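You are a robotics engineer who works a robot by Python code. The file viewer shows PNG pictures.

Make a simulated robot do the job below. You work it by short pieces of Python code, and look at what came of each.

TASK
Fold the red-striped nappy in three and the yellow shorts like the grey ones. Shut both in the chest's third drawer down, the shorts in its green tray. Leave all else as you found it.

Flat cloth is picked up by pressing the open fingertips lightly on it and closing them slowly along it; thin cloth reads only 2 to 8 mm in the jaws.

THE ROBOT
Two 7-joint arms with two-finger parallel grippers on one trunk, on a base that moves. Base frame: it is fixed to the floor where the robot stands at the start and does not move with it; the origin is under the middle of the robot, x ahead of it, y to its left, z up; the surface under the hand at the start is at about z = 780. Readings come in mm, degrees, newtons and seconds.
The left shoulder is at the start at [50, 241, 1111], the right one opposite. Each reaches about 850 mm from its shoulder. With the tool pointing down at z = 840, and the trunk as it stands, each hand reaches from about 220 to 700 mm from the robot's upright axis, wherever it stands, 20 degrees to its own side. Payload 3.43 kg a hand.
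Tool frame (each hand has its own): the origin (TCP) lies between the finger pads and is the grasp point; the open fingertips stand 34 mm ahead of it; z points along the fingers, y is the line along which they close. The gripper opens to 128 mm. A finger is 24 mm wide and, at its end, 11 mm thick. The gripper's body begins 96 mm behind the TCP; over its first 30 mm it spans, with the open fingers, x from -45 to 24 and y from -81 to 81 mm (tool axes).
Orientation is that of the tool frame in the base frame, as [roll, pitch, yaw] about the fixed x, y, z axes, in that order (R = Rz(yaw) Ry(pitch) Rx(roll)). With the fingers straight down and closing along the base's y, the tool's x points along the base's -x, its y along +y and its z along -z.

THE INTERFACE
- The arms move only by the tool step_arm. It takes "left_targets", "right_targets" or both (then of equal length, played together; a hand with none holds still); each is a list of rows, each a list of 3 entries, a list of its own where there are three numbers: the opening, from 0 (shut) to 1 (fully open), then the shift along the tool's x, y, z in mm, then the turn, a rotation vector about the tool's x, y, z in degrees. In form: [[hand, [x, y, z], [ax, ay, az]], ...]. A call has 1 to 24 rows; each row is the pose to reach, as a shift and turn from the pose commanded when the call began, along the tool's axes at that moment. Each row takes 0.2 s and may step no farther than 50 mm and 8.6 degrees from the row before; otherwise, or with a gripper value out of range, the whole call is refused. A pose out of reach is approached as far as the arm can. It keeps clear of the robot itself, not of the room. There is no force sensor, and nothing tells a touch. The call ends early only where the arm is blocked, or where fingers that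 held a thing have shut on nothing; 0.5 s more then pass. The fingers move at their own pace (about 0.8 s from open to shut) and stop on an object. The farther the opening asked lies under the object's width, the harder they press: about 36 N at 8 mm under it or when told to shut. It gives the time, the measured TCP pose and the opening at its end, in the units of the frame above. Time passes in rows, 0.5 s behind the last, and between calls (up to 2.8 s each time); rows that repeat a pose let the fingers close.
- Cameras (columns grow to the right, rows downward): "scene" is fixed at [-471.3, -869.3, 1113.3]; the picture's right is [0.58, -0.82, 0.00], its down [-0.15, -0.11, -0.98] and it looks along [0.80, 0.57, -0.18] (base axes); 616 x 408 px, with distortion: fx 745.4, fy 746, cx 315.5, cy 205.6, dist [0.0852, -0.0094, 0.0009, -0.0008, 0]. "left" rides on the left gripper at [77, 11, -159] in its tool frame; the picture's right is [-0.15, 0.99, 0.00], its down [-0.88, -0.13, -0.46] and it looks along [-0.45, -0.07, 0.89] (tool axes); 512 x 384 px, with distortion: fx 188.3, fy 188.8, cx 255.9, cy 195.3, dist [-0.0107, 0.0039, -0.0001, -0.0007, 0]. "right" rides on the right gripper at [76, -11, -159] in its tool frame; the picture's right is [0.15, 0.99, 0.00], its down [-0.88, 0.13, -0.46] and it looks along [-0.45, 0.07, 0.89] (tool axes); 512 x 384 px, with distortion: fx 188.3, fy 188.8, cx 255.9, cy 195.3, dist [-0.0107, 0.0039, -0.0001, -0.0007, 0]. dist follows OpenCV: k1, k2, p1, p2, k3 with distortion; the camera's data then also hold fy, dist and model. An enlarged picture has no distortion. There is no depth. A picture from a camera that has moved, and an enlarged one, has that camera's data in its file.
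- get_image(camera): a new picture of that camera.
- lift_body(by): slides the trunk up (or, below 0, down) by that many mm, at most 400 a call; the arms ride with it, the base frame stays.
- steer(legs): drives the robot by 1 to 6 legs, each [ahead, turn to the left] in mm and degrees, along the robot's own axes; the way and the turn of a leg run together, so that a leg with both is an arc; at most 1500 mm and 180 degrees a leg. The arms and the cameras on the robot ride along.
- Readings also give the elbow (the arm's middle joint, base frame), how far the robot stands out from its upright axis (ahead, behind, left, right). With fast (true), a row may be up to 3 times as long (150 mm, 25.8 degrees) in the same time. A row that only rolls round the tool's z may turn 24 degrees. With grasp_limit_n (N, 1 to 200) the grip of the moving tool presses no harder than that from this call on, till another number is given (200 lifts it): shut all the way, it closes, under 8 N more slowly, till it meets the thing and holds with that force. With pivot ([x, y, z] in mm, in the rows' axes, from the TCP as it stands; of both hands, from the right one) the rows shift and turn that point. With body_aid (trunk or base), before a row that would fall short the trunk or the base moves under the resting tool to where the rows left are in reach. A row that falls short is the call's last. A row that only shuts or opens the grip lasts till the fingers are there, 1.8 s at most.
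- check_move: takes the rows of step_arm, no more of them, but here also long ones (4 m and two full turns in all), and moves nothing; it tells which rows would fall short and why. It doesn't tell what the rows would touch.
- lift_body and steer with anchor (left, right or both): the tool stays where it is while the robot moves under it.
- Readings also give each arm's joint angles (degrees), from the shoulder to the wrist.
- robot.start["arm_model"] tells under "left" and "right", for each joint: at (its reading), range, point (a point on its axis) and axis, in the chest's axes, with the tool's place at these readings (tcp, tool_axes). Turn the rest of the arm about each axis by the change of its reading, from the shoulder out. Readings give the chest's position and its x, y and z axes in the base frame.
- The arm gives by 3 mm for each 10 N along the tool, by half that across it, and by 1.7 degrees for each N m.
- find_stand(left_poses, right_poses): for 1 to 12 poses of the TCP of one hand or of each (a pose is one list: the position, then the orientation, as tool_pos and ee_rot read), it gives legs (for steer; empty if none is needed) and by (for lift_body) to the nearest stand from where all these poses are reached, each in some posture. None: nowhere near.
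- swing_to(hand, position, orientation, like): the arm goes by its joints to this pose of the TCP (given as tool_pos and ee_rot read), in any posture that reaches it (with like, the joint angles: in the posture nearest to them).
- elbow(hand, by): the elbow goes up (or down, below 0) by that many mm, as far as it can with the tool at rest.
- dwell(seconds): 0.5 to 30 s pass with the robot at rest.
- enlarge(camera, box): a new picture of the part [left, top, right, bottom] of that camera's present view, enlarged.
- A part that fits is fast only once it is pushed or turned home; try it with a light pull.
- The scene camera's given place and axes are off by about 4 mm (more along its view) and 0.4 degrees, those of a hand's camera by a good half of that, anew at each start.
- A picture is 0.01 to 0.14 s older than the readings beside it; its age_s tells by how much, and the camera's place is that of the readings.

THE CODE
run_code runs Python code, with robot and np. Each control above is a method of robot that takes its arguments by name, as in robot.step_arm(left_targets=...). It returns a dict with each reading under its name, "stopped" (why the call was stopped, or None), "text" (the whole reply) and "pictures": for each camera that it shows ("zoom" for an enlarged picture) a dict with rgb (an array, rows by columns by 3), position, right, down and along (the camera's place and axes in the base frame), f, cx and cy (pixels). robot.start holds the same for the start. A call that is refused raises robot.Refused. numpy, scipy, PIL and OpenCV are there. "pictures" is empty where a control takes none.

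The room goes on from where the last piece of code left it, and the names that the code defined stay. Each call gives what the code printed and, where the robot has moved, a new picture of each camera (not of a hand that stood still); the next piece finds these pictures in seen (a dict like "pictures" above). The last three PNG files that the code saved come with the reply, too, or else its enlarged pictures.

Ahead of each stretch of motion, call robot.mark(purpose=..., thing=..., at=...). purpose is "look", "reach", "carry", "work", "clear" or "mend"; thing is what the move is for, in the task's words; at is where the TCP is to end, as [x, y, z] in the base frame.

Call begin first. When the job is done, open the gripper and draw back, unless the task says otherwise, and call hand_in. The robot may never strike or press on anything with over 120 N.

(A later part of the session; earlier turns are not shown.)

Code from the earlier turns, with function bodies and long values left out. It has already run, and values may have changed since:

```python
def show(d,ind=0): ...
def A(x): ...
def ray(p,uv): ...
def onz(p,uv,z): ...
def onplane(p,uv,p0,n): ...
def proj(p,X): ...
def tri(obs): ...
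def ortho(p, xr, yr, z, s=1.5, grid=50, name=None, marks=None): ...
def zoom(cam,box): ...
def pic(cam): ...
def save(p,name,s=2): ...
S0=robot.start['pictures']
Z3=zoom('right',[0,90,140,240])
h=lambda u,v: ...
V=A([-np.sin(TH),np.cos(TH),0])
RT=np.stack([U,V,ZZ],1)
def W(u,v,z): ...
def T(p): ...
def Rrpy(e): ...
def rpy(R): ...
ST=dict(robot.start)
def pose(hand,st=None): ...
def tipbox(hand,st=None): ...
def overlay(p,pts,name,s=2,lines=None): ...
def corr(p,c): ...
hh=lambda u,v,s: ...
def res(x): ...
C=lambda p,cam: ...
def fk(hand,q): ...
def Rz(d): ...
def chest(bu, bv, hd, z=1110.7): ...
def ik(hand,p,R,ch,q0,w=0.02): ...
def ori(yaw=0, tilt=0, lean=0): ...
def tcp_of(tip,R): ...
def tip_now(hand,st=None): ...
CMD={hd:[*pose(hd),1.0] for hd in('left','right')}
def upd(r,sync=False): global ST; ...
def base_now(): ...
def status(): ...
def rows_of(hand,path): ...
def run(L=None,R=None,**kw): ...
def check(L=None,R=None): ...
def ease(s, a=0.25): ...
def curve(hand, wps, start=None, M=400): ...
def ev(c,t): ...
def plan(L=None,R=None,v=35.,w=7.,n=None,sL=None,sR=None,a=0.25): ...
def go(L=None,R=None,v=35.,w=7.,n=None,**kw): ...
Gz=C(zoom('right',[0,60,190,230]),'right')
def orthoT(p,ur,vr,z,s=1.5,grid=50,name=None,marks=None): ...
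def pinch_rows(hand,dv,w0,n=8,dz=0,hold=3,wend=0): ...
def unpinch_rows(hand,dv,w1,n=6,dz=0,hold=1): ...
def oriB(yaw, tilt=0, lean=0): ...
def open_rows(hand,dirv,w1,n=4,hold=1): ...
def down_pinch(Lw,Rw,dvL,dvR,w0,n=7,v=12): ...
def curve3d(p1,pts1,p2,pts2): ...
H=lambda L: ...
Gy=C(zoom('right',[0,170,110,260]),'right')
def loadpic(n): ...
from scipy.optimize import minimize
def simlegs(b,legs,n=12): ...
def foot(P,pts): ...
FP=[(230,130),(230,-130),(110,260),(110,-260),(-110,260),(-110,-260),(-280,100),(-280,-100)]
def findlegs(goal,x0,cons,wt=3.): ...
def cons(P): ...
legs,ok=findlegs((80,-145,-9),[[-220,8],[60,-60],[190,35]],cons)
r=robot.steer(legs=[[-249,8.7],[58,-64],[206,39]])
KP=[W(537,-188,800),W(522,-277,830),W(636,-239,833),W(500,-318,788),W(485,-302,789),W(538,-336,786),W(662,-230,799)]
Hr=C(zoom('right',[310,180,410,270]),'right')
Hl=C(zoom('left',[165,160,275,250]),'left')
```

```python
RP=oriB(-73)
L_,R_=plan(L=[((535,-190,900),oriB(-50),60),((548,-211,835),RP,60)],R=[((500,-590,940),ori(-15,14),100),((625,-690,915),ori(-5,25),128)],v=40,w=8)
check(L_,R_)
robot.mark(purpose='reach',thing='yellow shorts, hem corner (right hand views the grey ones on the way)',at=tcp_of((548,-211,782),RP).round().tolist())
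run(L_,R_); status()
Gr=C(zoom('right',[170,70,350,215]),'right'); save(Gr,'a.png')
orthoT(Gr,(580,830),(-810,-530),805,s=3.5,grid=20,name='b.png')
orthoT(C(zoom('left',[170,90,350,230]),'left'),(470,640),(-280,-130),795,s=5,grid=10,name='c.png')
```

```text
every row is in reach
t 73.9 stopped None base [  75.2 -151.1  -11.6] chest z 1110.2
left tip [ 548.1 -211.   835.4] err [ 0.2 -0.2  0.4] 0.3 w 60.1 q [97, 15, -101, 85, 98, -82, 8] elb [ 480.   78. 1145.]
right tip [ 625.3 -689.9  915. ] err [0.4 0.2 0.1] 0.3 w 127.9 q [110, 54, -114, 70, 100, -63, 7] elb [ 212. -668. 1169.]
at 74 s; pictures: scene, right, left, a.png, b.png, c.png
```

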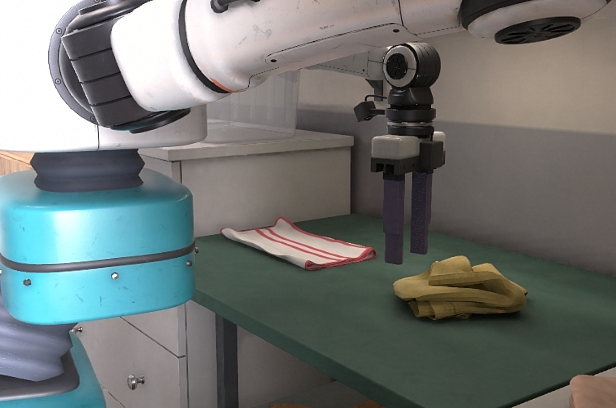

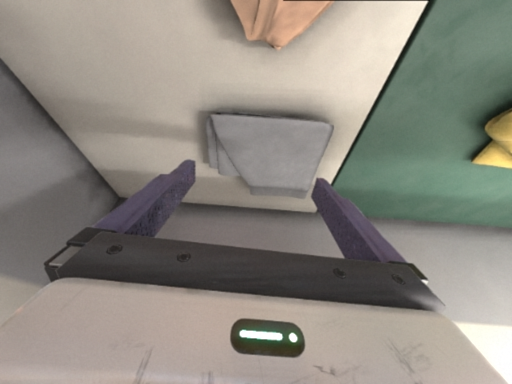

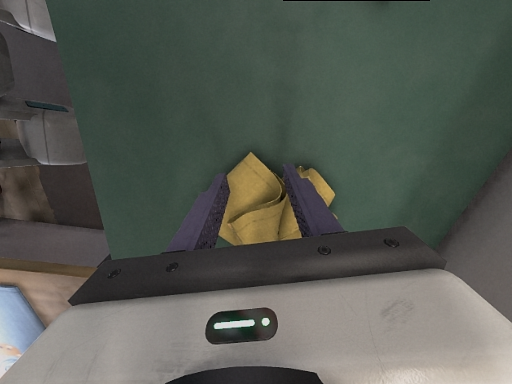

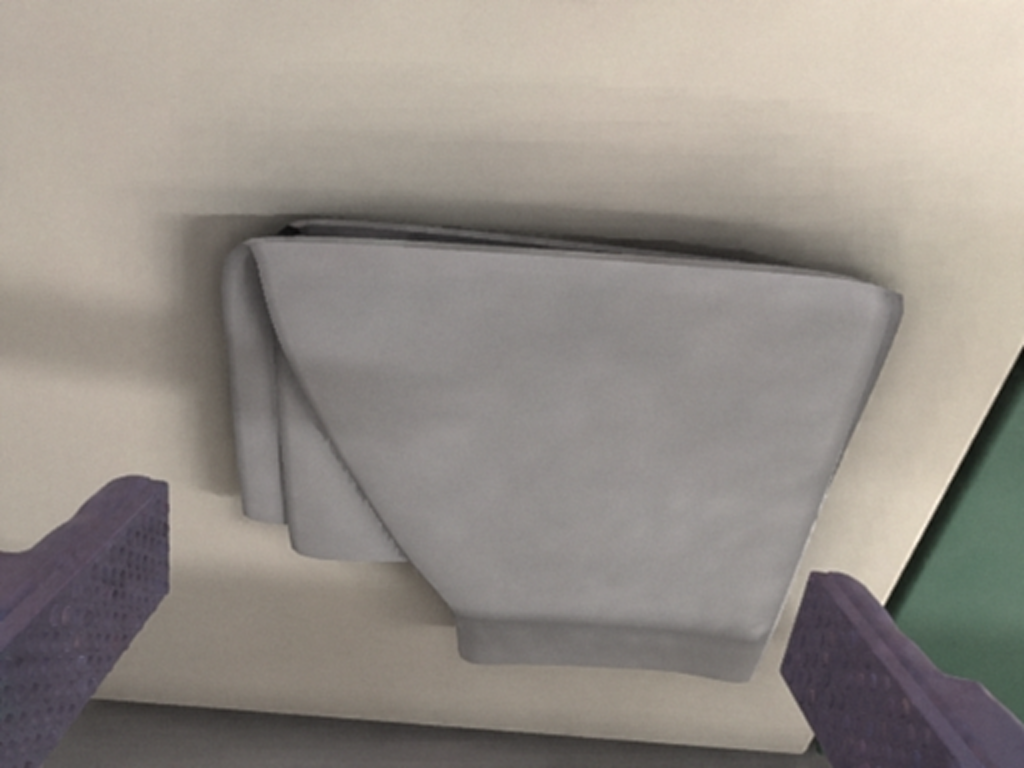

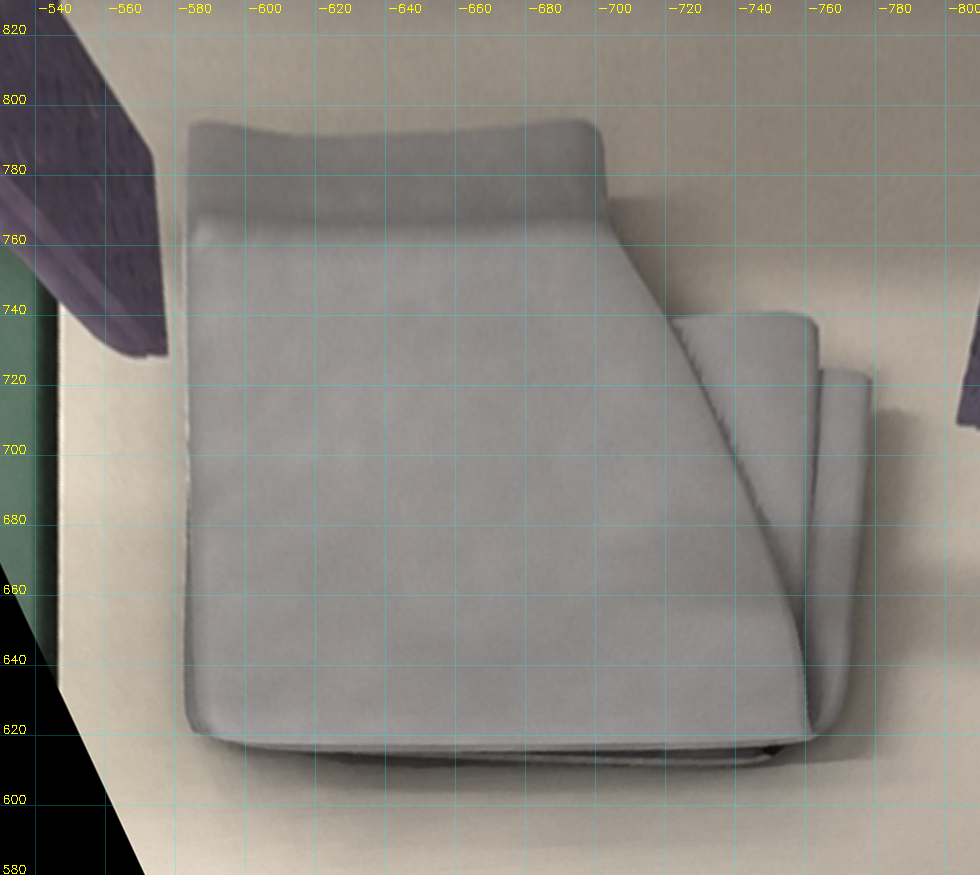

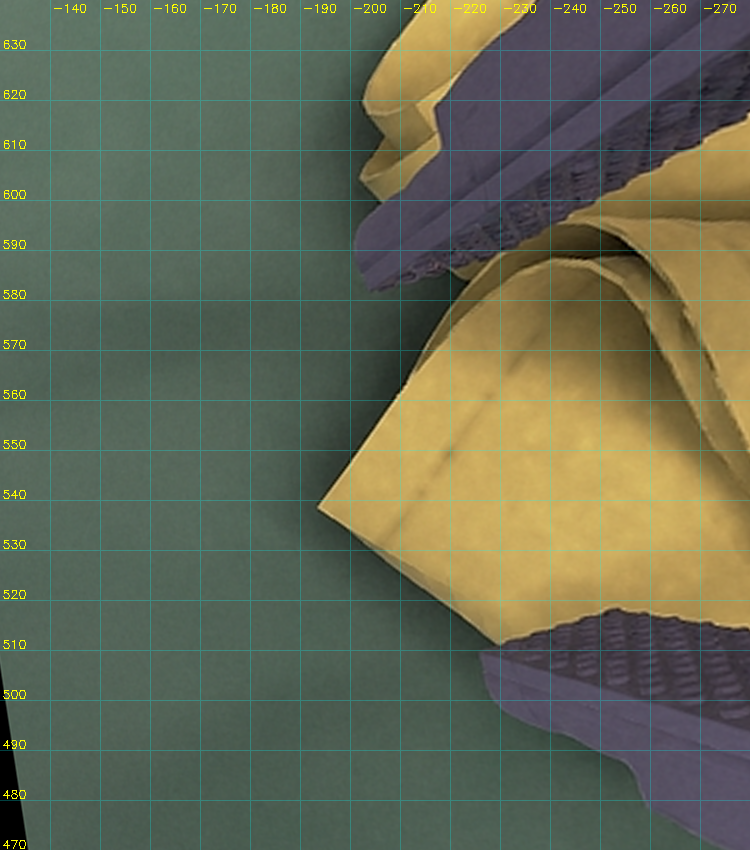

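```python
Z3c=C(Z3,'right')
for nm,o in dict(waistR=[(Gr,h(461,660)),(Z3c,h(193,570)),(Gy,h(250,693))],bandR=[(Gr,h(456,613)),(Z3c,h(183,505)),(Gy,h(200,620))],
  hemU=[(Gr,h(297,552)),(Gz,h(336,728))],hemL=[(Gr,h(246,515)),(Gz,h(299,692))],foldR=[(Gr,h(250,241)),(Gz,h(289,505))],second=[(Gr,h(291,227)),(Gz,h(339,503)),(Z3c,h(45,84))],
  foldL=[(Gr,h(902,296)),(Z3c,h(537,312)),(Gy,h(464,205))],secondL=[(Z3c,h(589,337)),(Gy,h(579,216))],waistL=[(Gr,h(749,680)),(Z3c,h(516,667))],
  tablecorner=[(Gr,h(90,700)),(Gz,h(0,680))]).items():
    X,e=tri(o); print(nm,T(X).round(0),e)
save(zoom('right',[200,100,275,160]),'a.png'); save(zoom('right',[270,100,345,160]),'b.png'); save(zoom('right',[200,140,285,205]),'c.png')
```

```text
waistR [ 794. -700.  805.] [0.9 2.4 2.1]
bandR [ 765. -703.  804.] [0.8 1.6 0.9]
hemU [ 743. -763.  801.] [0. 0.]
hemL [ 729. -781.  797.] [0.3 0.3]
foldR [ 622. -763.  802.] [0.5 0.5]
second [ 625. -754.  787.] [0.1 0.7 0.6]
foldL [ 620. -585.  806.] [0.5 0.5 0. ]
secondL [ 630. -577.  790.] [0. 0.]
waistL [ 796. -582.  799.] [2.8 2.8]
tablecorner [ 658. -775.  915.] [14.8 14.8]
at 74 s; pictures: a.png, b.png, c.png
```

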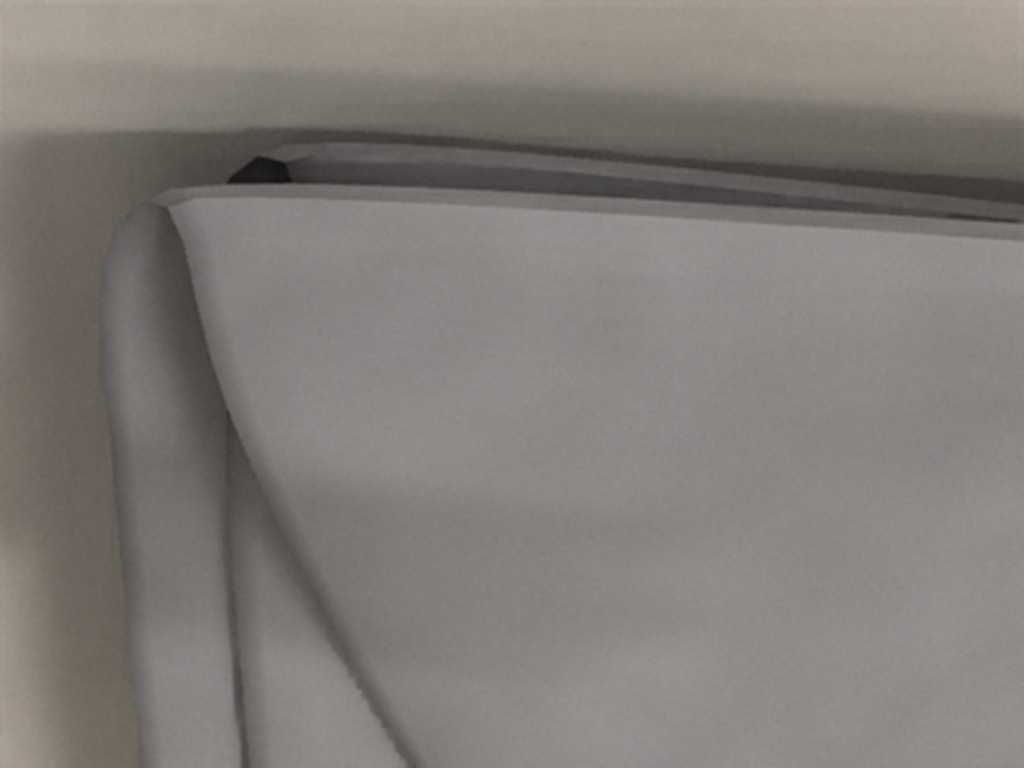

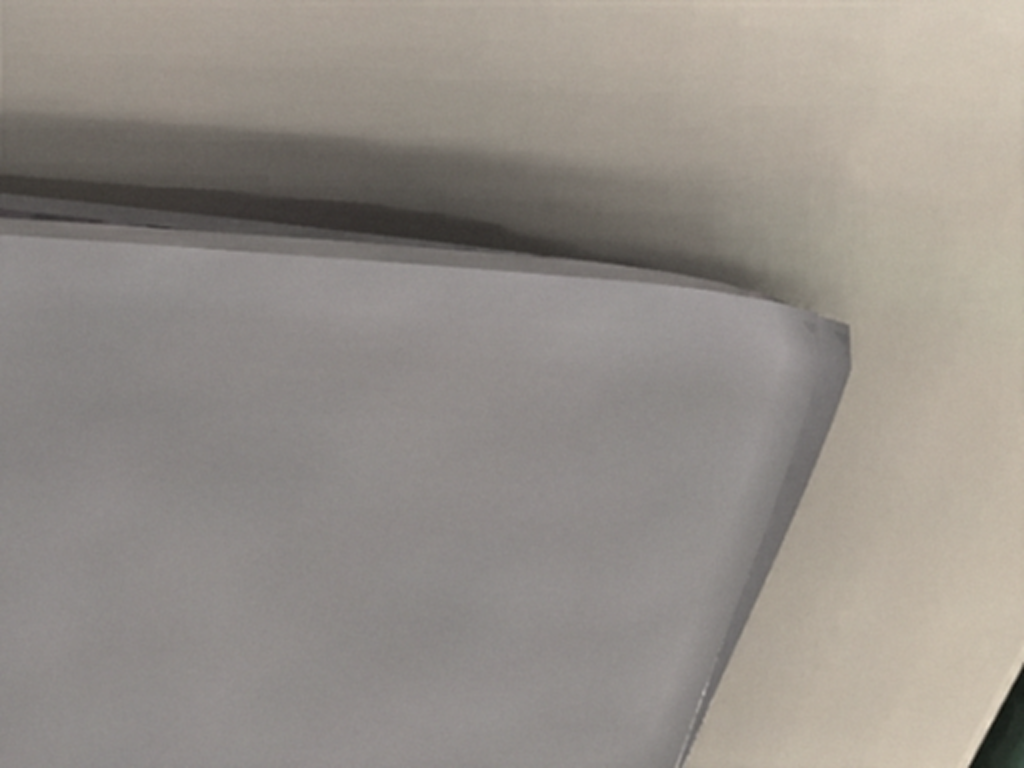

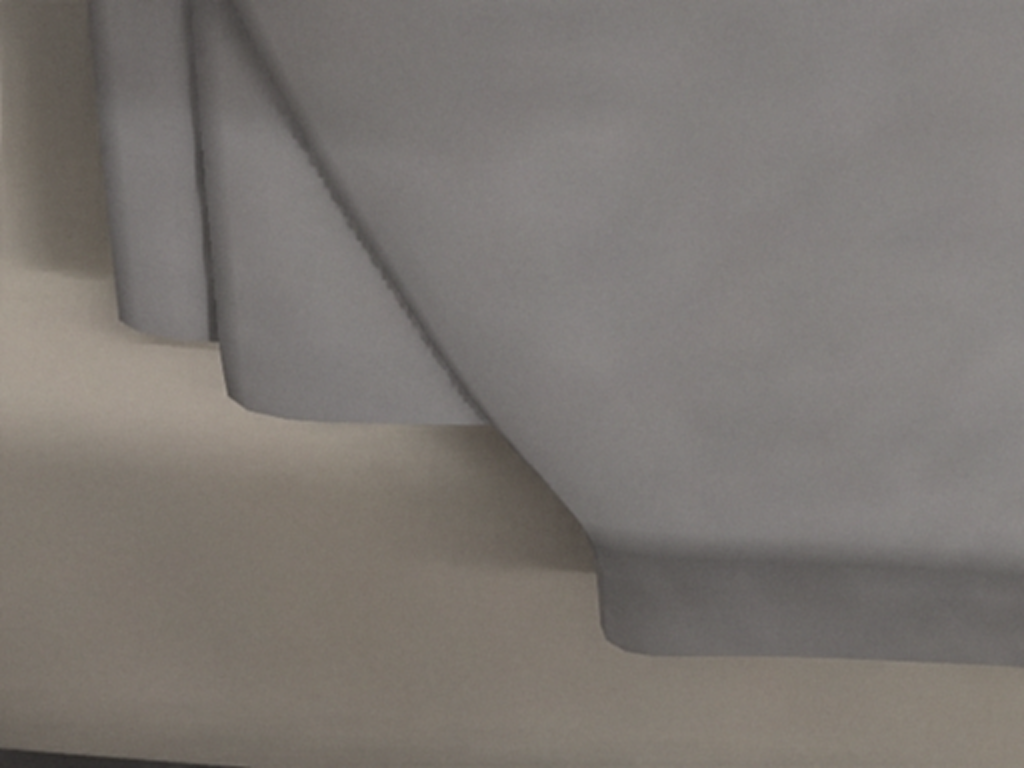

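```python
robot.mark(purpose='reach',thing='yellow shorts, hem corner',at=tcp_of((547,-211,782),RP).round().tolist())
a,_=plan(L=[((547,-211,782.5),RP,60)],v=14)
sv=list(CMD['left']); CMD['left']=list(a[-1]); a+=pinch_rows('left',(0,0,0),60,n=7); CMD['left']=sv
_,b=plan(R=[((540,-600,930),ori(10,25),100),((470,-500,930),ori(40,35),70)],n=len(a))
print(len(a),len(b)); check(a,b)
run(a,b); status()
save(zoom('scene',[350,220,540,330]),'a.png'); save(zoom('left',[186,110,326,230]),'b.png')
```

```text
16 16
every row is in reach
t 77.4 stopped None base [  75.2 -151.2  -11.6] chest z 1110.9
left tip [ 546.6 -211.   783.7] err [-0.3  0.1  1.2] 0.2 w 3.6 q [92, 15, -103, 85, 93, -78, 8] elb [ 482.   77. 1117.]
right tip [ 470.4 -499.8  930.6] err [0.3 0.3 0.6] 0.3 w 69.9 q [115, 82, -109, 119, 106, -60, -17] elb [  72. -705. 1130.]
at 77 s; pictures: scene, right, left, a.png, b.png
```

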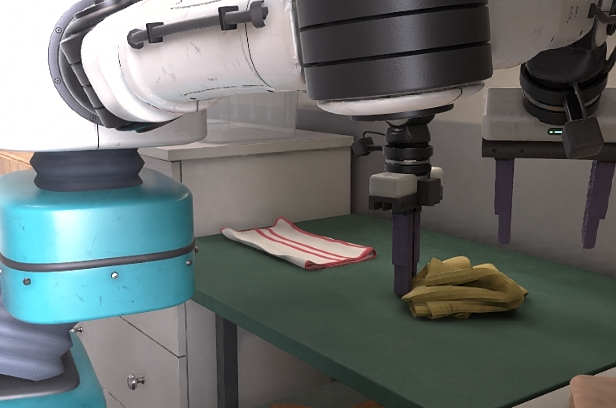

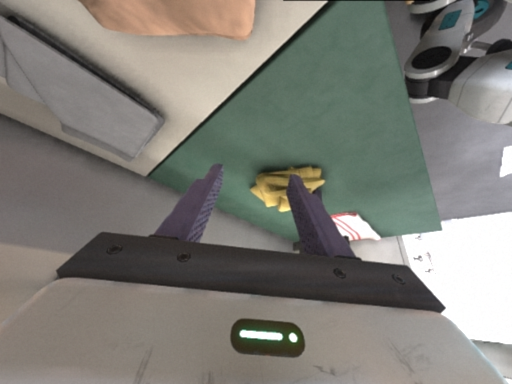

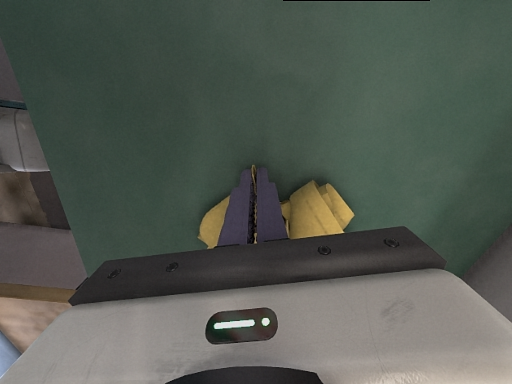

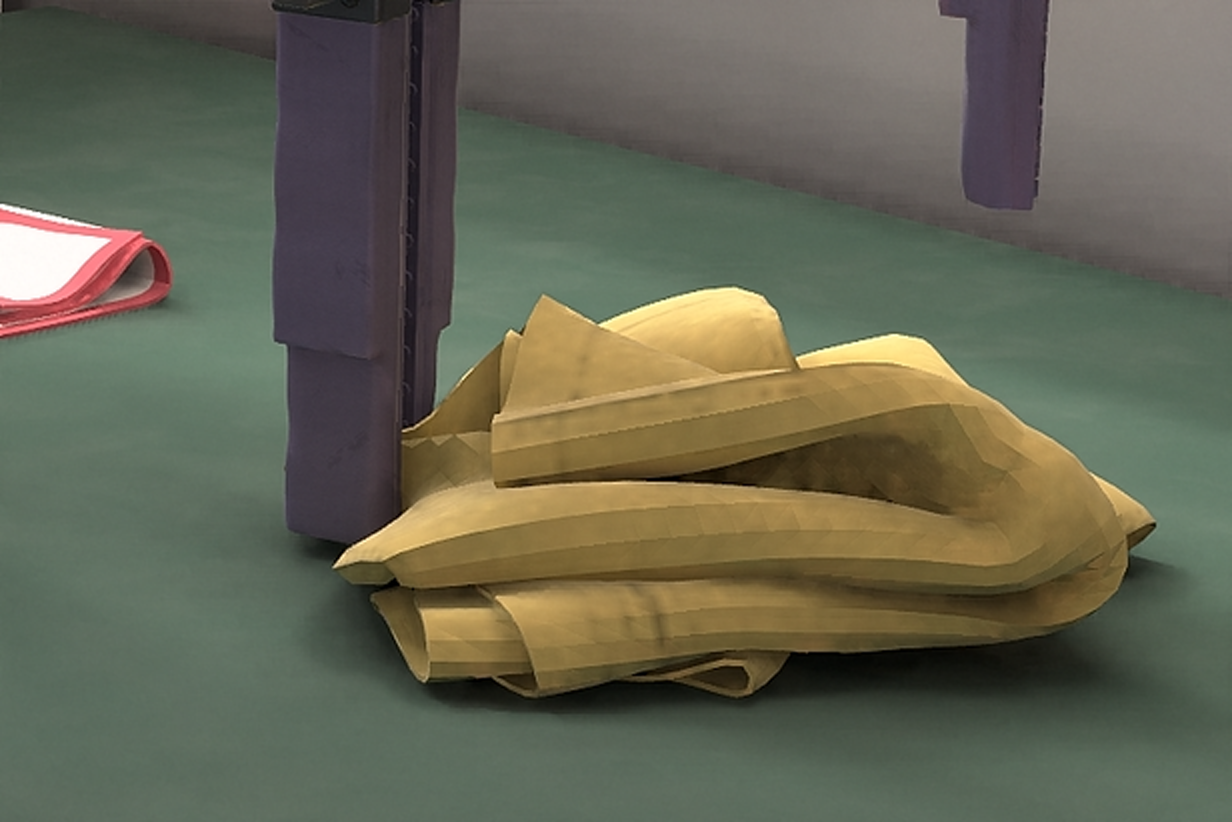

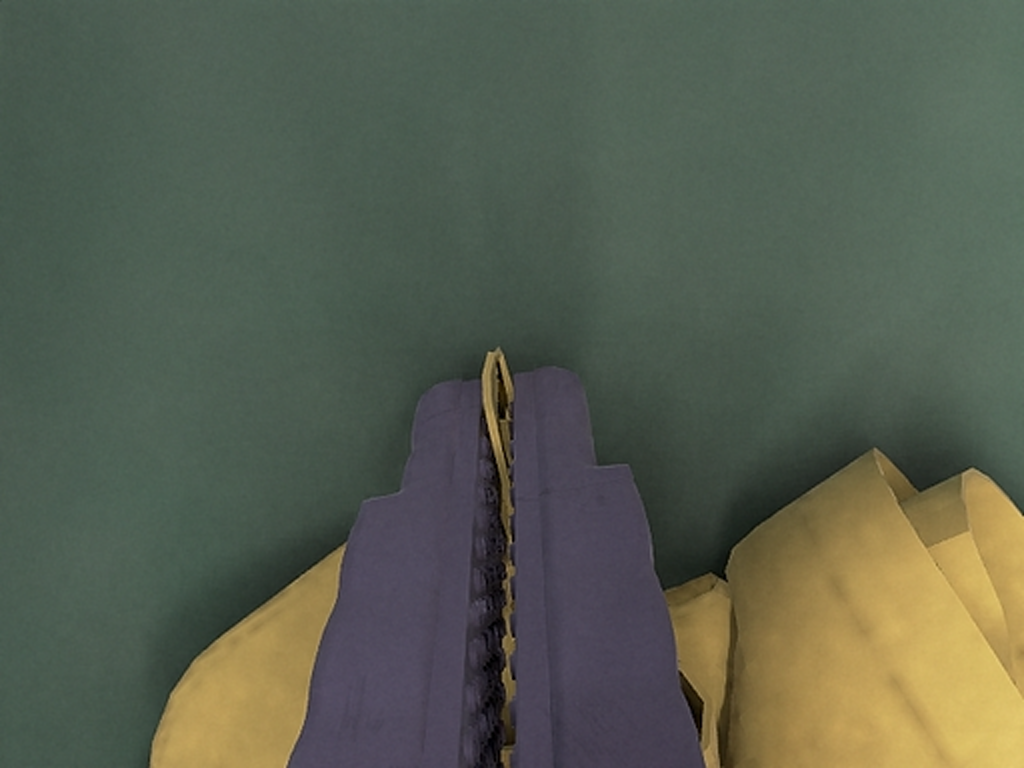

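```python
L_,R_=plan(L=[((545,-225,900),ori(-68,10),0),((530,-240,1060),ori(-55,35),0),((500,-240,1205),ori(-45,60),0)],R=[((470,-490,930),ori(55,50),100)],v=36,w=7)
print(len(L_)); check(L_,R_)
robot.mark(purpose='work',thing='yellow shorts, lift to let them hang out',at=tcp_of((500,-240,1205),ori(-45,60)).round().tolist())
run(L_,R_); status()
```

```text
16
every row is in reach
t 81.1 stopped None base [  75.2 -151.1  -11.6] chest z 1110.6
left tip [ 499.9 -239.8 1205.3] err [-0.1  0.2  0.3] 0.2 w 3.4 q [128, 38, -77, 124, 83, -71, 66] elb [ 401.  211. 1273.]
right tip [ 470.  -490.5  930.3] err [-0.1 -0.3  0.3] 0.3 w 100.1 q [111, 86, -113, 110, 130, -53, -57] elb [  54. -705. 1117.]
at 81 s; pictures: scene, right, left
```

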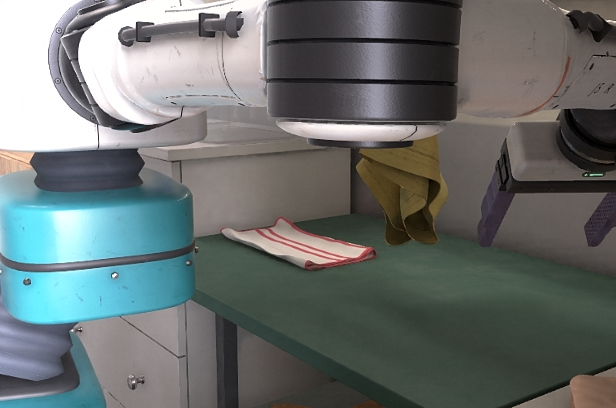

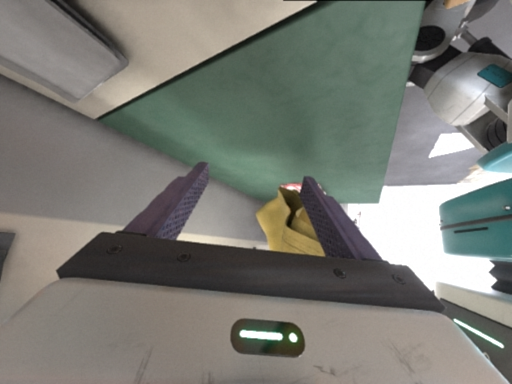

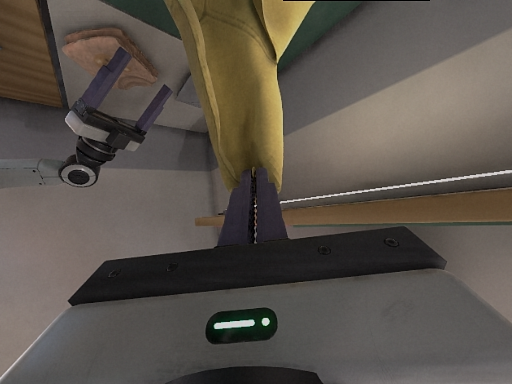

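```python
Sh=C(zoom('scene',[335,130,470,255]),'scene'); save(Sh,'a.png')
Rh=C(zoom('right',[240,165,350,265]),'right'); save(Rh,'b.png')
Lh=C(zoom('left',[130,0,370,200]),'left'); save(Lh,'c.png')
pl=C(seen['left'],'left')
for z in (1260,1280,1300): print(z,T(onz(pl,[(290,224),(400,222),(510,221),(290,209),(510,186),(510,170)],z)).round(0).tolist())
print(T(pl['position']))
```

```text
1260 [[527.0, -223.0, 1260.0], [528.0, -122.0, 1260.0], [526.0, -75.0, 1260.0], [884.0, -509.0, 1260.0], [1020.0, -30.0, 1260.0], [-1436.0, -250.0, 1260.0]]
1280 [[663.0, -335.0, 1280.0], [666.0, -152.0, 1280.0], [661.0, -65.0, 1280.0], [1315.0, -858.0, 1280.0], [1564.0, 16.0, 1280.0], [-2921.0, -385.0, 1280.0]]
1300 [[800.0, -448.0, 1300.0], [804.0, -182.0, 1300.0], [797.0, -55.0, 1300.0], [1747.0, -1207.0, 1300.0], [2108.0, 62.0, 1300.0], [-4405.0, -520.0, 1300.0]]
[ 361.82493067  -86.24333571 1235.77588299]
at 85 s; pictures: a.png, b.png, c.png
```

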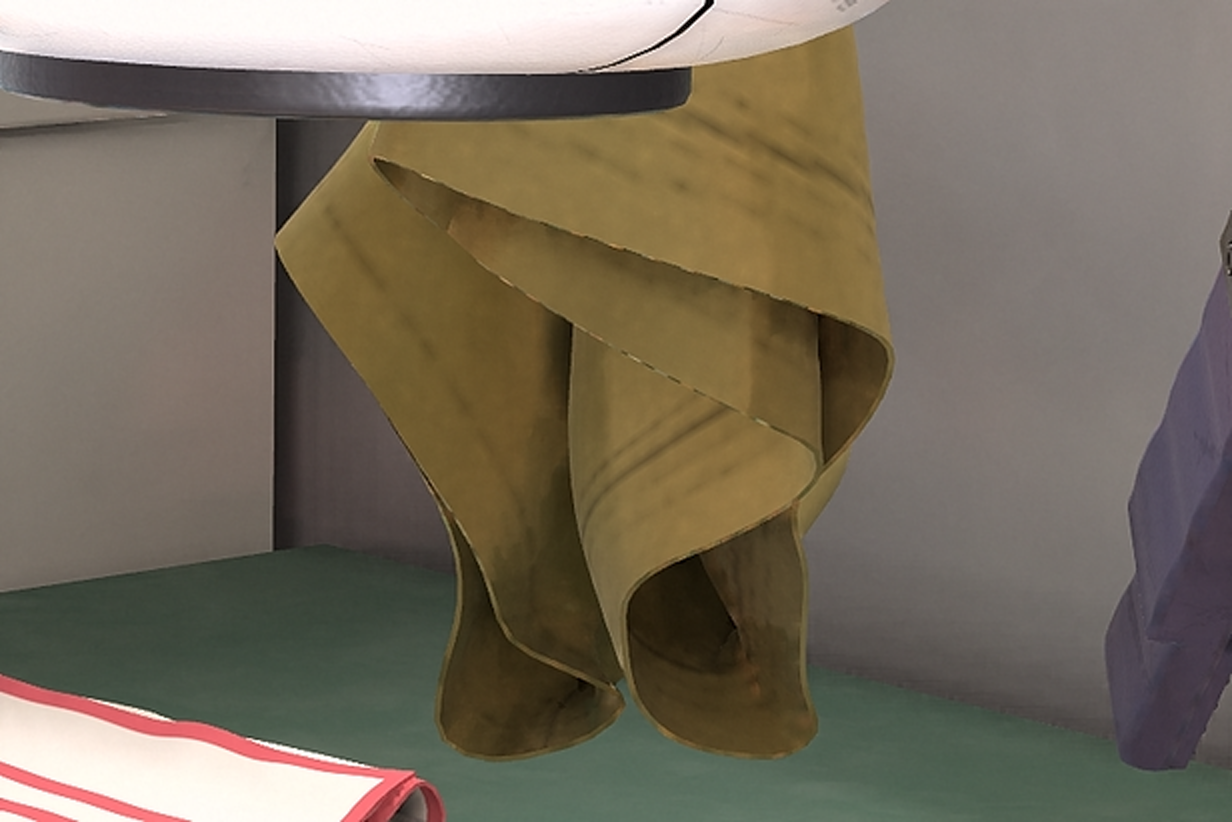

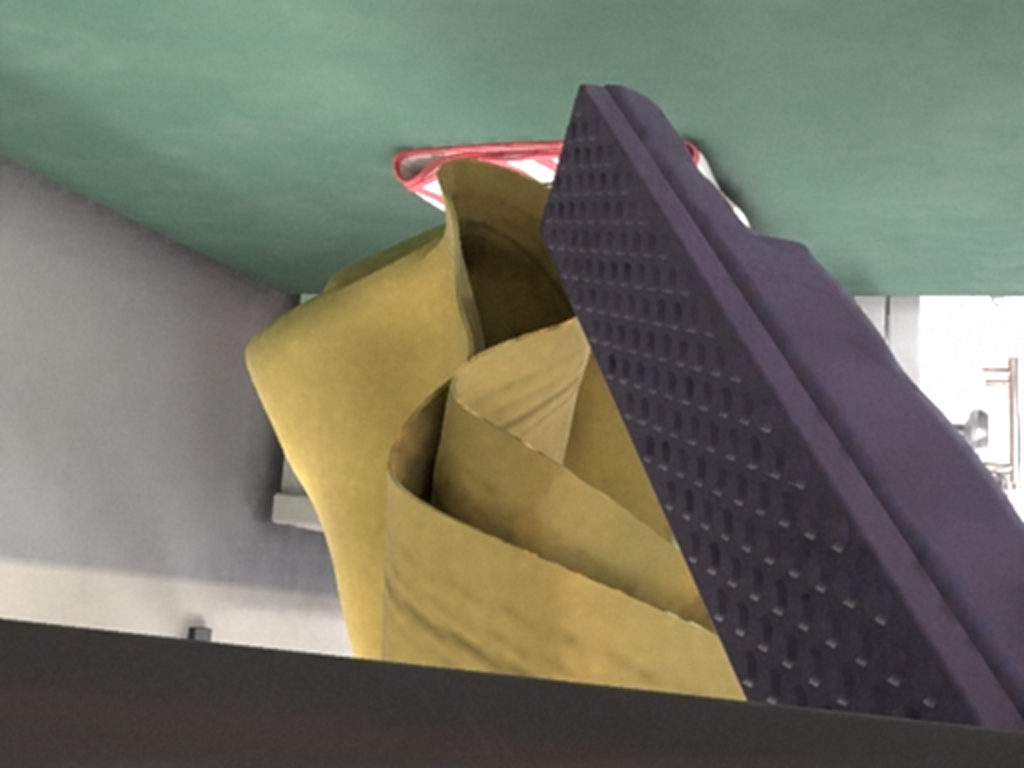

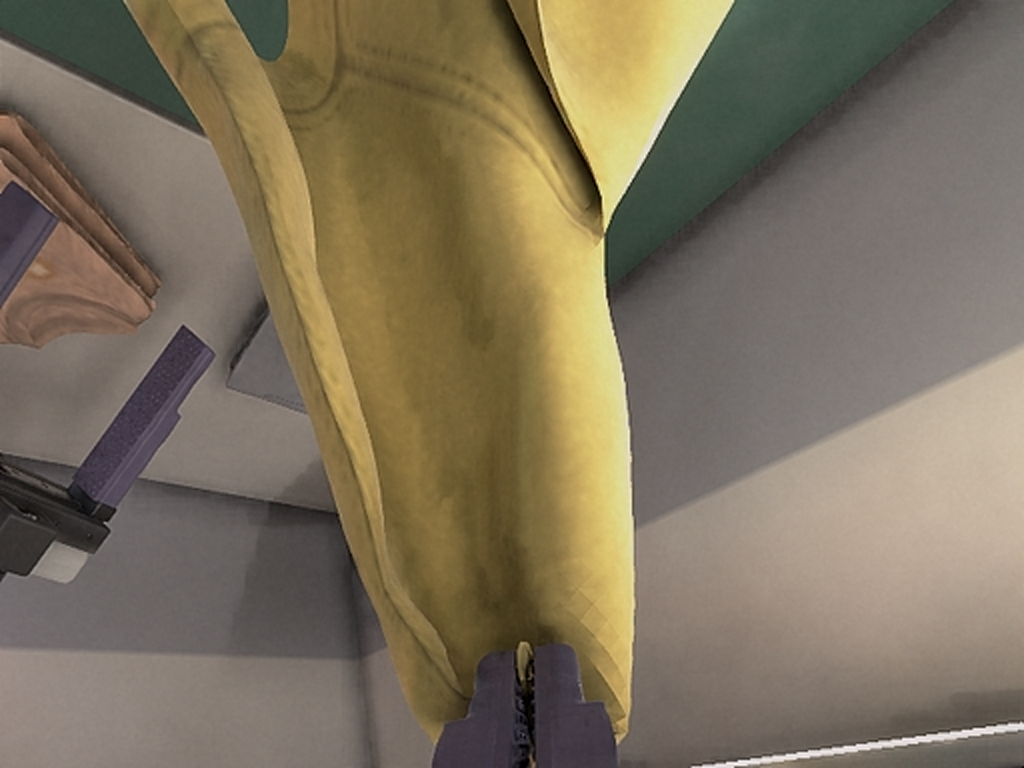

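```python
Sh=C(zoom('scene',[335,130,470,255]),'scene'); save(Sh,'a.png')
Rh=C(zoom('right',[240,165,380,270]),'right'); save(Rh,'b.png')
Lh=C(zoom('left',[140,0,330,100]),'left'); save(Lh,'c.png')
```

```text
at 88 s; pictures: a.png, b.png, c.png
```

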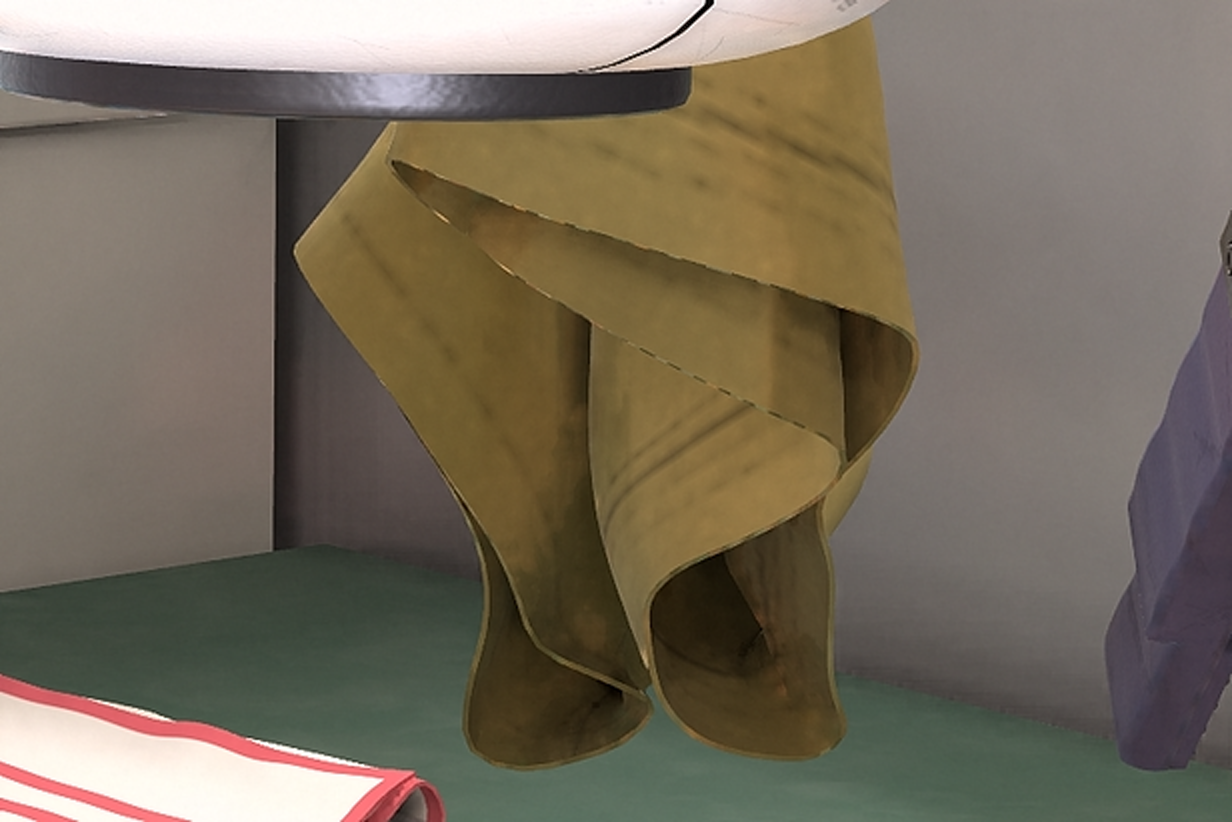

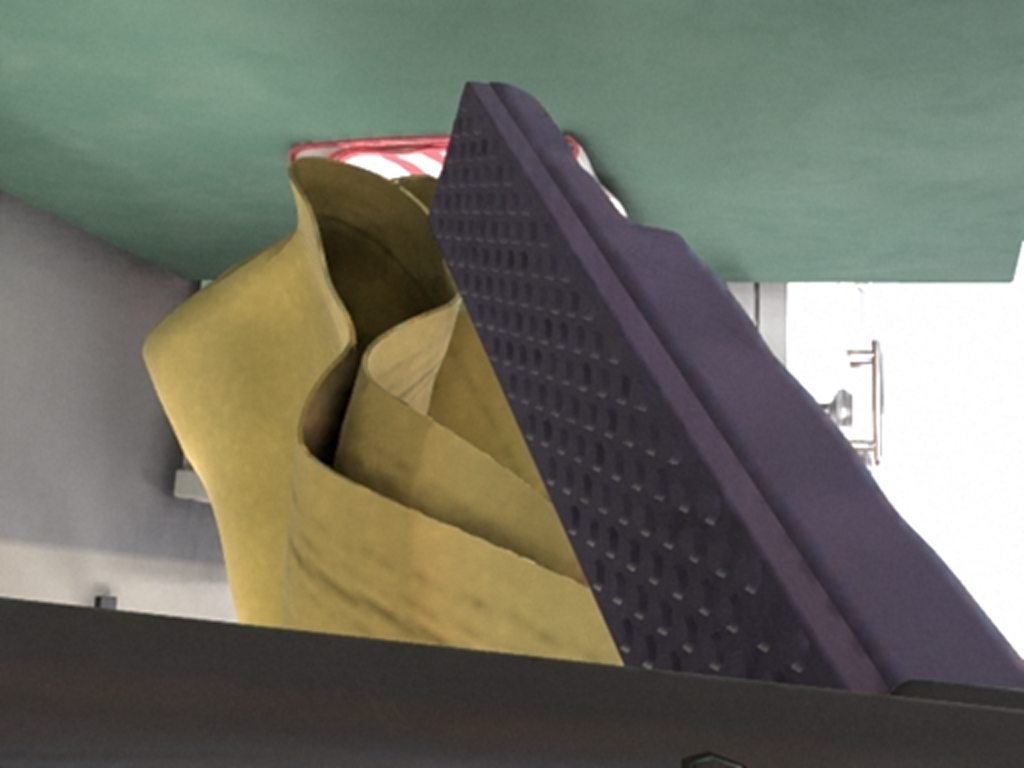

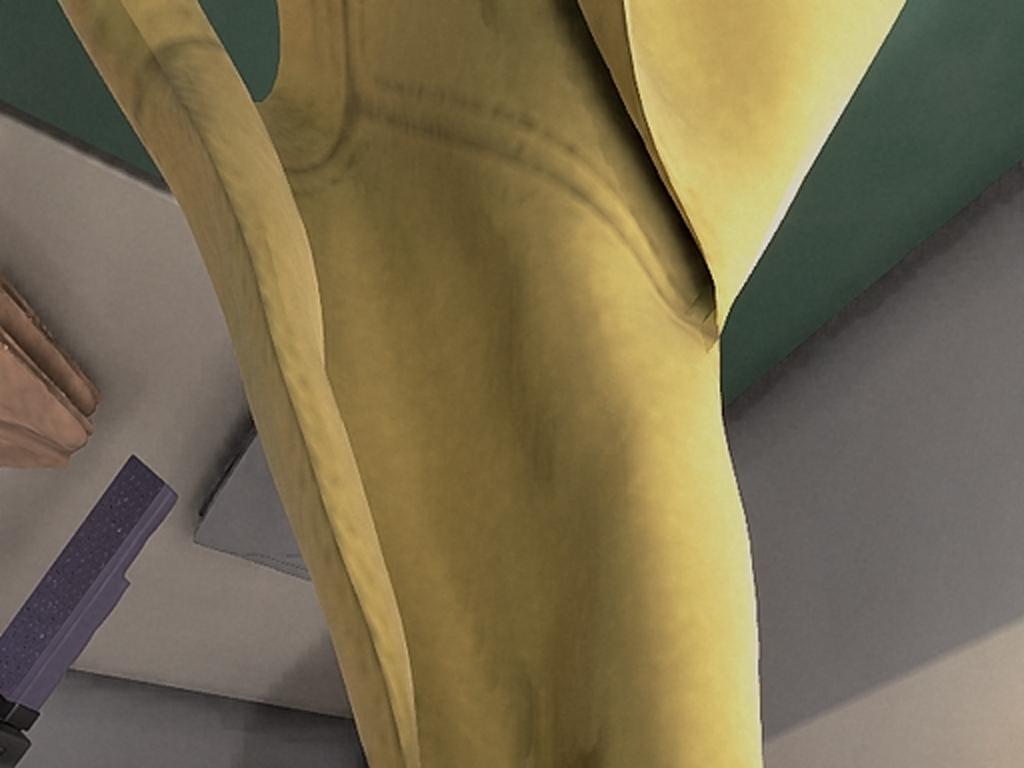

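```python
np.set_printoptions(suppress=True)
print('outer edge\n',curve3d(Sh,H([(500,200),(600,240),(700,270),(800,298),(880,322),(917,360)]),Rh,H([(720,640),(585,583),(500,545),(400,503),(335,470),(305,450),(300,425)])))
print('inner edge\n',curve3d(Sh,H([(520,275),(600,325),(700,380),(800,425),(842,460)]),Rh,H([(640,570),(548,495),(470,445),(400,400),(368,375),(365,355)])))
print('W2 bottom',T(tri([(Sh,h(810,757)),(Rh,h(305,157))])[0]))
print('W1 by seam',curve3d(Sh,H([(392,162),(400,120)]),Lh,H([(330,600),(240,230),(180,100),(120,0),(60,-100),(0,-200)])))
for v in(-260,-280,-300,-320,-340): print(T(onplane(Sh,h(392,162),W(0,v,0),V)).round(0),((proj(Rh,onplane(Sh,h(392,162),W(0,v,0),V))+.5)*2).round(0),((proj(Lh,onplane(Sh,h(392,162),W(0,v,0),V))+.5)*2).round(0))
```

```text
outer edge
 [[ 406.1 -321.  1000.2    0.6]
 [ 435.5 -315.4  990.8    0. ]
 [ 449.7 -326.9  985.4    0. ]
 [ 466.3 -335.9  979.9    0. ]
 [ 476.9 -345.9  975.7    0. ]
 [ 502.4 -331.   964.3    0. ]]
inner edge
 [[ 430.4 -299.6  983.     0. ]
 [ 441.7 -309.2  973.8    0. ]
 [ 460.  -316.8  962.8    0. ]
 [ 473.8 -329.4  954.6    0. ]
 [ 487.9 -326.5  946.1    0. ]]
W2 bottom [ 532.09384112 -276.7920615   871.64625703]
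W1 by seam [[ 423.3 -271.1 1001.6    0. ]
 [ 426.5 -269.5 1009.2    0. ]]
[[ 433. -260. 1000.]] [[640. 628.]] [[154. -88.]]
[[ 416. -280. 1003.]] [[698. 649.]] [[ 32. -33.]]
[[ 399. -300. 1006.]] [[766. 675.]] [[-86.  20.]]
[[ 382. -320. 1009.]] [[846. 704.]] [[-199.   72.]]
[[ 365. -340. 1012.]] [[942. 740.]] [[-309.  121.]]
at 88 s; pictures: none, as the robot has not moved
```

```python
Sh=C(zoom('scene',[385,190,455,250]),'scene'); Rh=C(zoom('right',[252,180,322,235]),'right'); save(Sh,'a.png'); save(Rh,'b.png')
```

```text
at 88 s; pictures: a.png, b.png
```

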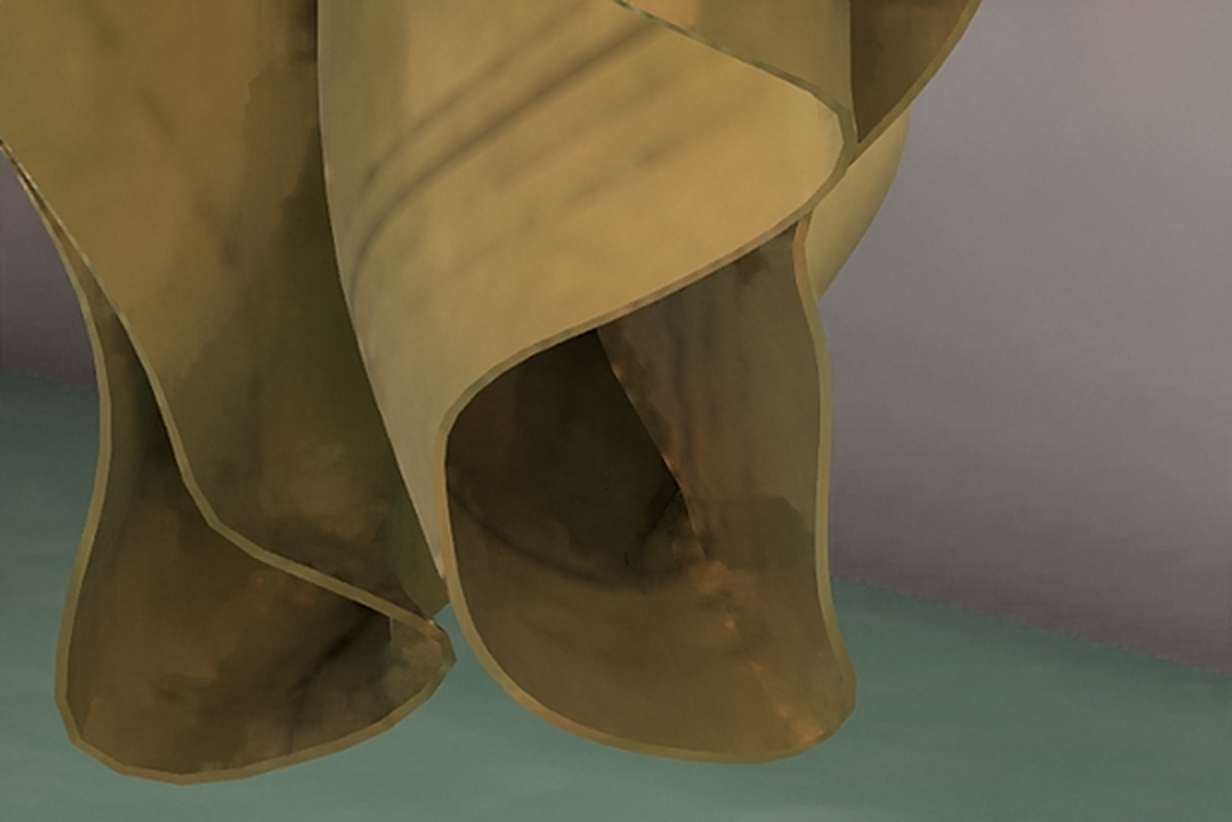

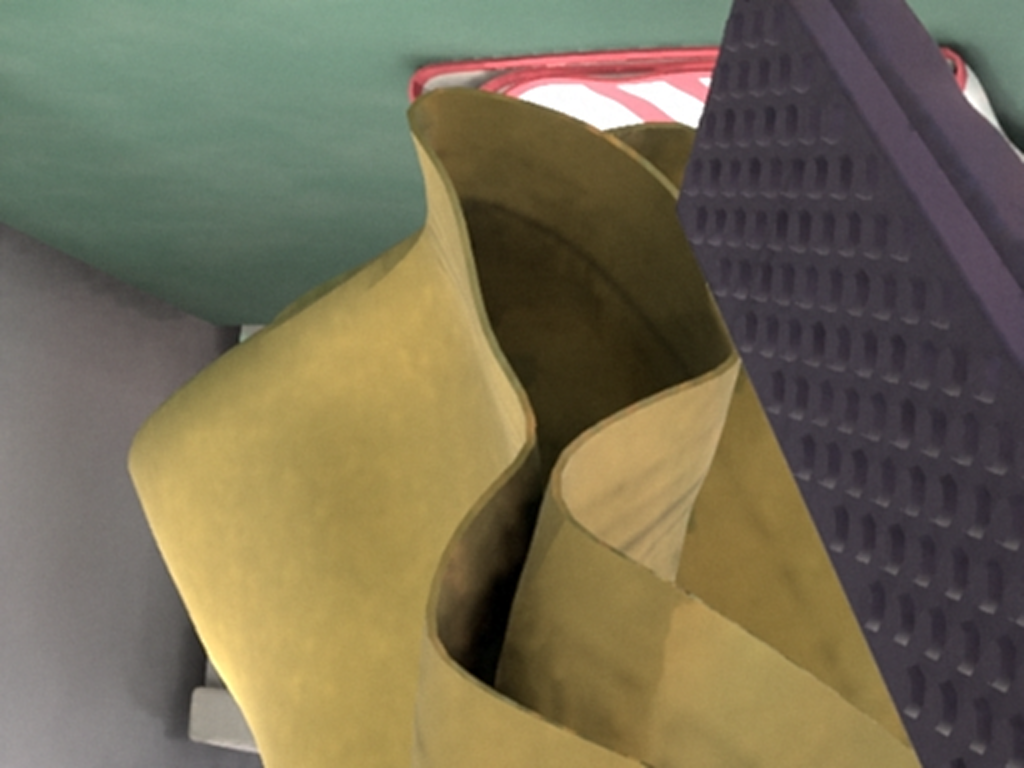

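```python
print('right side\n',curve3d(Sh,H([(805,230),(815,320),(825,420),(822,550),(840,640),(852,700)]),Rh,H([(520,455),(531,420),(500,355),(475,280),(460,205),(430,155),(412,120)])))
print('bottom/left\n',curve3d(Sh,H([(830,738),(770,757),(680,755),(580,730),(500,675),(455,585),(443,450)]),Rh,H([(413,108),(440,92),(490,92),(560,113),(630,150),(680,205),(715,295),(738,355)])))
print('top\n',curve3d(Sh,H([(470,392),(550,343),(700,275),(800,215),(848,150)]),Rh,H([(738,357),(690,383),(620,412),(570,447),(556,480)])))
X,e=tri([(Sh,h(690,565)),(Rh,h(440,205))]);print('band on seam?',T(X),e)
print(curve3d(Sh,H([(460,500),(550,560),(630,580),(690,570)]),Rh,H([(430,200),(465,200),(520,215),(590,265),(650,330),(690,370)])))
```

```text
right side
 [[ 499.3 -310.4  933.8    0. ]
 [ 504.3 -307.1  924.2    0. ]
 [ 511.5 -301.7  912.9    0. ]
 [ 518.2 -295.2  898.4    0. ]
 [ 525.7 -290.5  887.6    0. ]
 [ 531.5 -286.7  880.2    0. ]]
bottom/left
 [[ 534.4 -281.1  874.8    0. ]
 [ 509.3 -298.   879.9    0. ]
 [ 551.8 -242.9  863.1    0. ]
 [ 504.1 -277.6  879.3    0. ]
 [ 495.9 -275.   885.4    0. ]
 [ 489.1 -275.6  895.2    0.1]
 [ 481.5 -281.6  910.3    0. ]]
top
 [[ 477.1 -289.7  917.8    0. ]
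 [ 482.4 -294.7  922.6    0. ]
 [ 489.6 -306.8  930.1    0. ]
 [ 491.3 -317.6  937.2    0. ]
 [ 489.8 -324.9  943.1    1.3]]
band on seam? [ 539.12201746 -256.59986402  885.99471587] [1.1 1.1]
[[ 511.1 -252.8  896.7    0. ]
 [ 518.2 -258.2  890.7    0. ]
 [ 519.3 -268.2  890.3    0. ]
 [ 511.8 -284.   895.2    0. ]]
at 88 s; pictures: none, as the robot has not moved
```

```python
def Rzx(z,x):
    z=A(z)/np.linalg.norm(z); x=A(x)-z*(A(x)@z); x/=np.linalg.norm(x); return RT@np.stack([x,np.cross(z,x),z],1)
def track(hand,path,q=None,every=3,ch=None):
    ch=ch or (A(ST['chest position']),A(ST['chest axes']).T); q=A(ST[hand+'_joint angles']) if q is None else q
    for i,(p,R,o) in enumerate(path):
        q,e,el=ik(hand,p,R,ch,q)
        if i%every==0 or i==len(path)-1 or e>2: print(hand,i,round(e),q.round().astype(int).tolist(),el.round())
    return q
RG=Rzx((0.35,0.93,-0.12),(0.8,-0.25,-0.55))
gt=A((531,-261,904)); pre=gt-T(RG[:,2])*75
_,b=plan(R=[(pre,RG,64)],v=35,w=8); print(len(b)); q=track('right',b); check(None,b)
_,b2=plan(R=[(gt,RG,64),((530,-300,1050),oriB(70,60,20),0),((510,-330,1190),oriB(75,55,10),0)],sR=b[-1]); q=track('right',b2,q)
_,b3=plan(R=[((680,-380,1090),oriB(90,55),0),((400,-380,800),oriB(90,35),0)],sR=b2[-1]); q=track('right',b3,q)
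```

```text
12
right 0 0 [110, 86, -113, 111, 131, -53, -59] [  54. -705. 1117.]
right 3 0 [104, 85, -115, 114, 143, -41, -86] [  58. -705. 1113.]
right 6 0 [78, 79, -97, 111, 163, -36, -129] [  90. -705. 1092.]
right 9 0 [50, 68, -70, 104, 163, -42, -153] [ 126. -691. 1029.]
right 11 0 [49, 65, -69, 102, 163, -45, -158] [ 137. -685. 1017.]
every row is in reach
right 0 0 [49, 64, -69, 102, 163, -44, -158] [ 139. -684. 1016.]
right 3 0 [51, 57, -72, 102, 159, -37, -155] [ 171. -669.  999.]
right 6 0 [75, 64, -94, 121, 152, -8, -134] [ 168. -689. 1068.]
right 9 6 [135, 50, -146, 137, 163, 23, -112] [ 188. -651. 1246.]
right 10 33 [136, 49, -146, 138, 163, 28, -109] [ 189. -647. 1253.]
right 11 63 [138, 48, -146, 138, 163, 29, -106] [ 184. -645. 1260.]
right 12 87 [145, 47, -146, 134, 163, 19, -100] [ 168. -639. 1279.]
right 15 0 [164, 44, -124, 129, 92, -46, 0] [ 112. -609. 1333.]
right 18 0 [165, 45, -121, 125, 101, -51, -10] [ 103. -611. 1333.]
right 0 0 [165, 44, -121, 125, 101, -51, -10] [ 105. -610. 1333.]
right 3 0 [160, 40, -123, 118, 98, -49, -14] [ 132. -597. 1340.]
right 6 0 [150, 32, -127, 106, 91, -44, -21] [ 189. -570. 1341.]
right 9 0 [141, 28, -132, 106, 72, -40, -11] [ 235. -562. 1319.]
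right 12 0 [137, 32, -135, 121, 59, -45, 3] [ 236. -584. 1298.]
right 15 0 [132, 36, -137, 134, 49, -51, 13] [ 238. -603. 1274.]
right 18 9 [119, 42, -134, 143, 41, -62, 15] [ 250. -631. 1213.]
right 19 19 [103, 48, -121, 143, 41, -70, 6] [ 243. -654. 1151.]
right 20 26 [85, 53, -105, 143, 39, -78, -3] [ 228. -665. 1086.]
right 21 31 [67, 54, -89, 143, 37, -85, -10] [ 210. -664. 1033.]
right 22 34 [53, 53, -77, 143, 34, -89, -17] [ 193. -658.  993.]
right 23 35 [44, 51, -67, 143, 32, -93, -22] [ 179. -649.  964.]
at 88 s; pictures: scene
```

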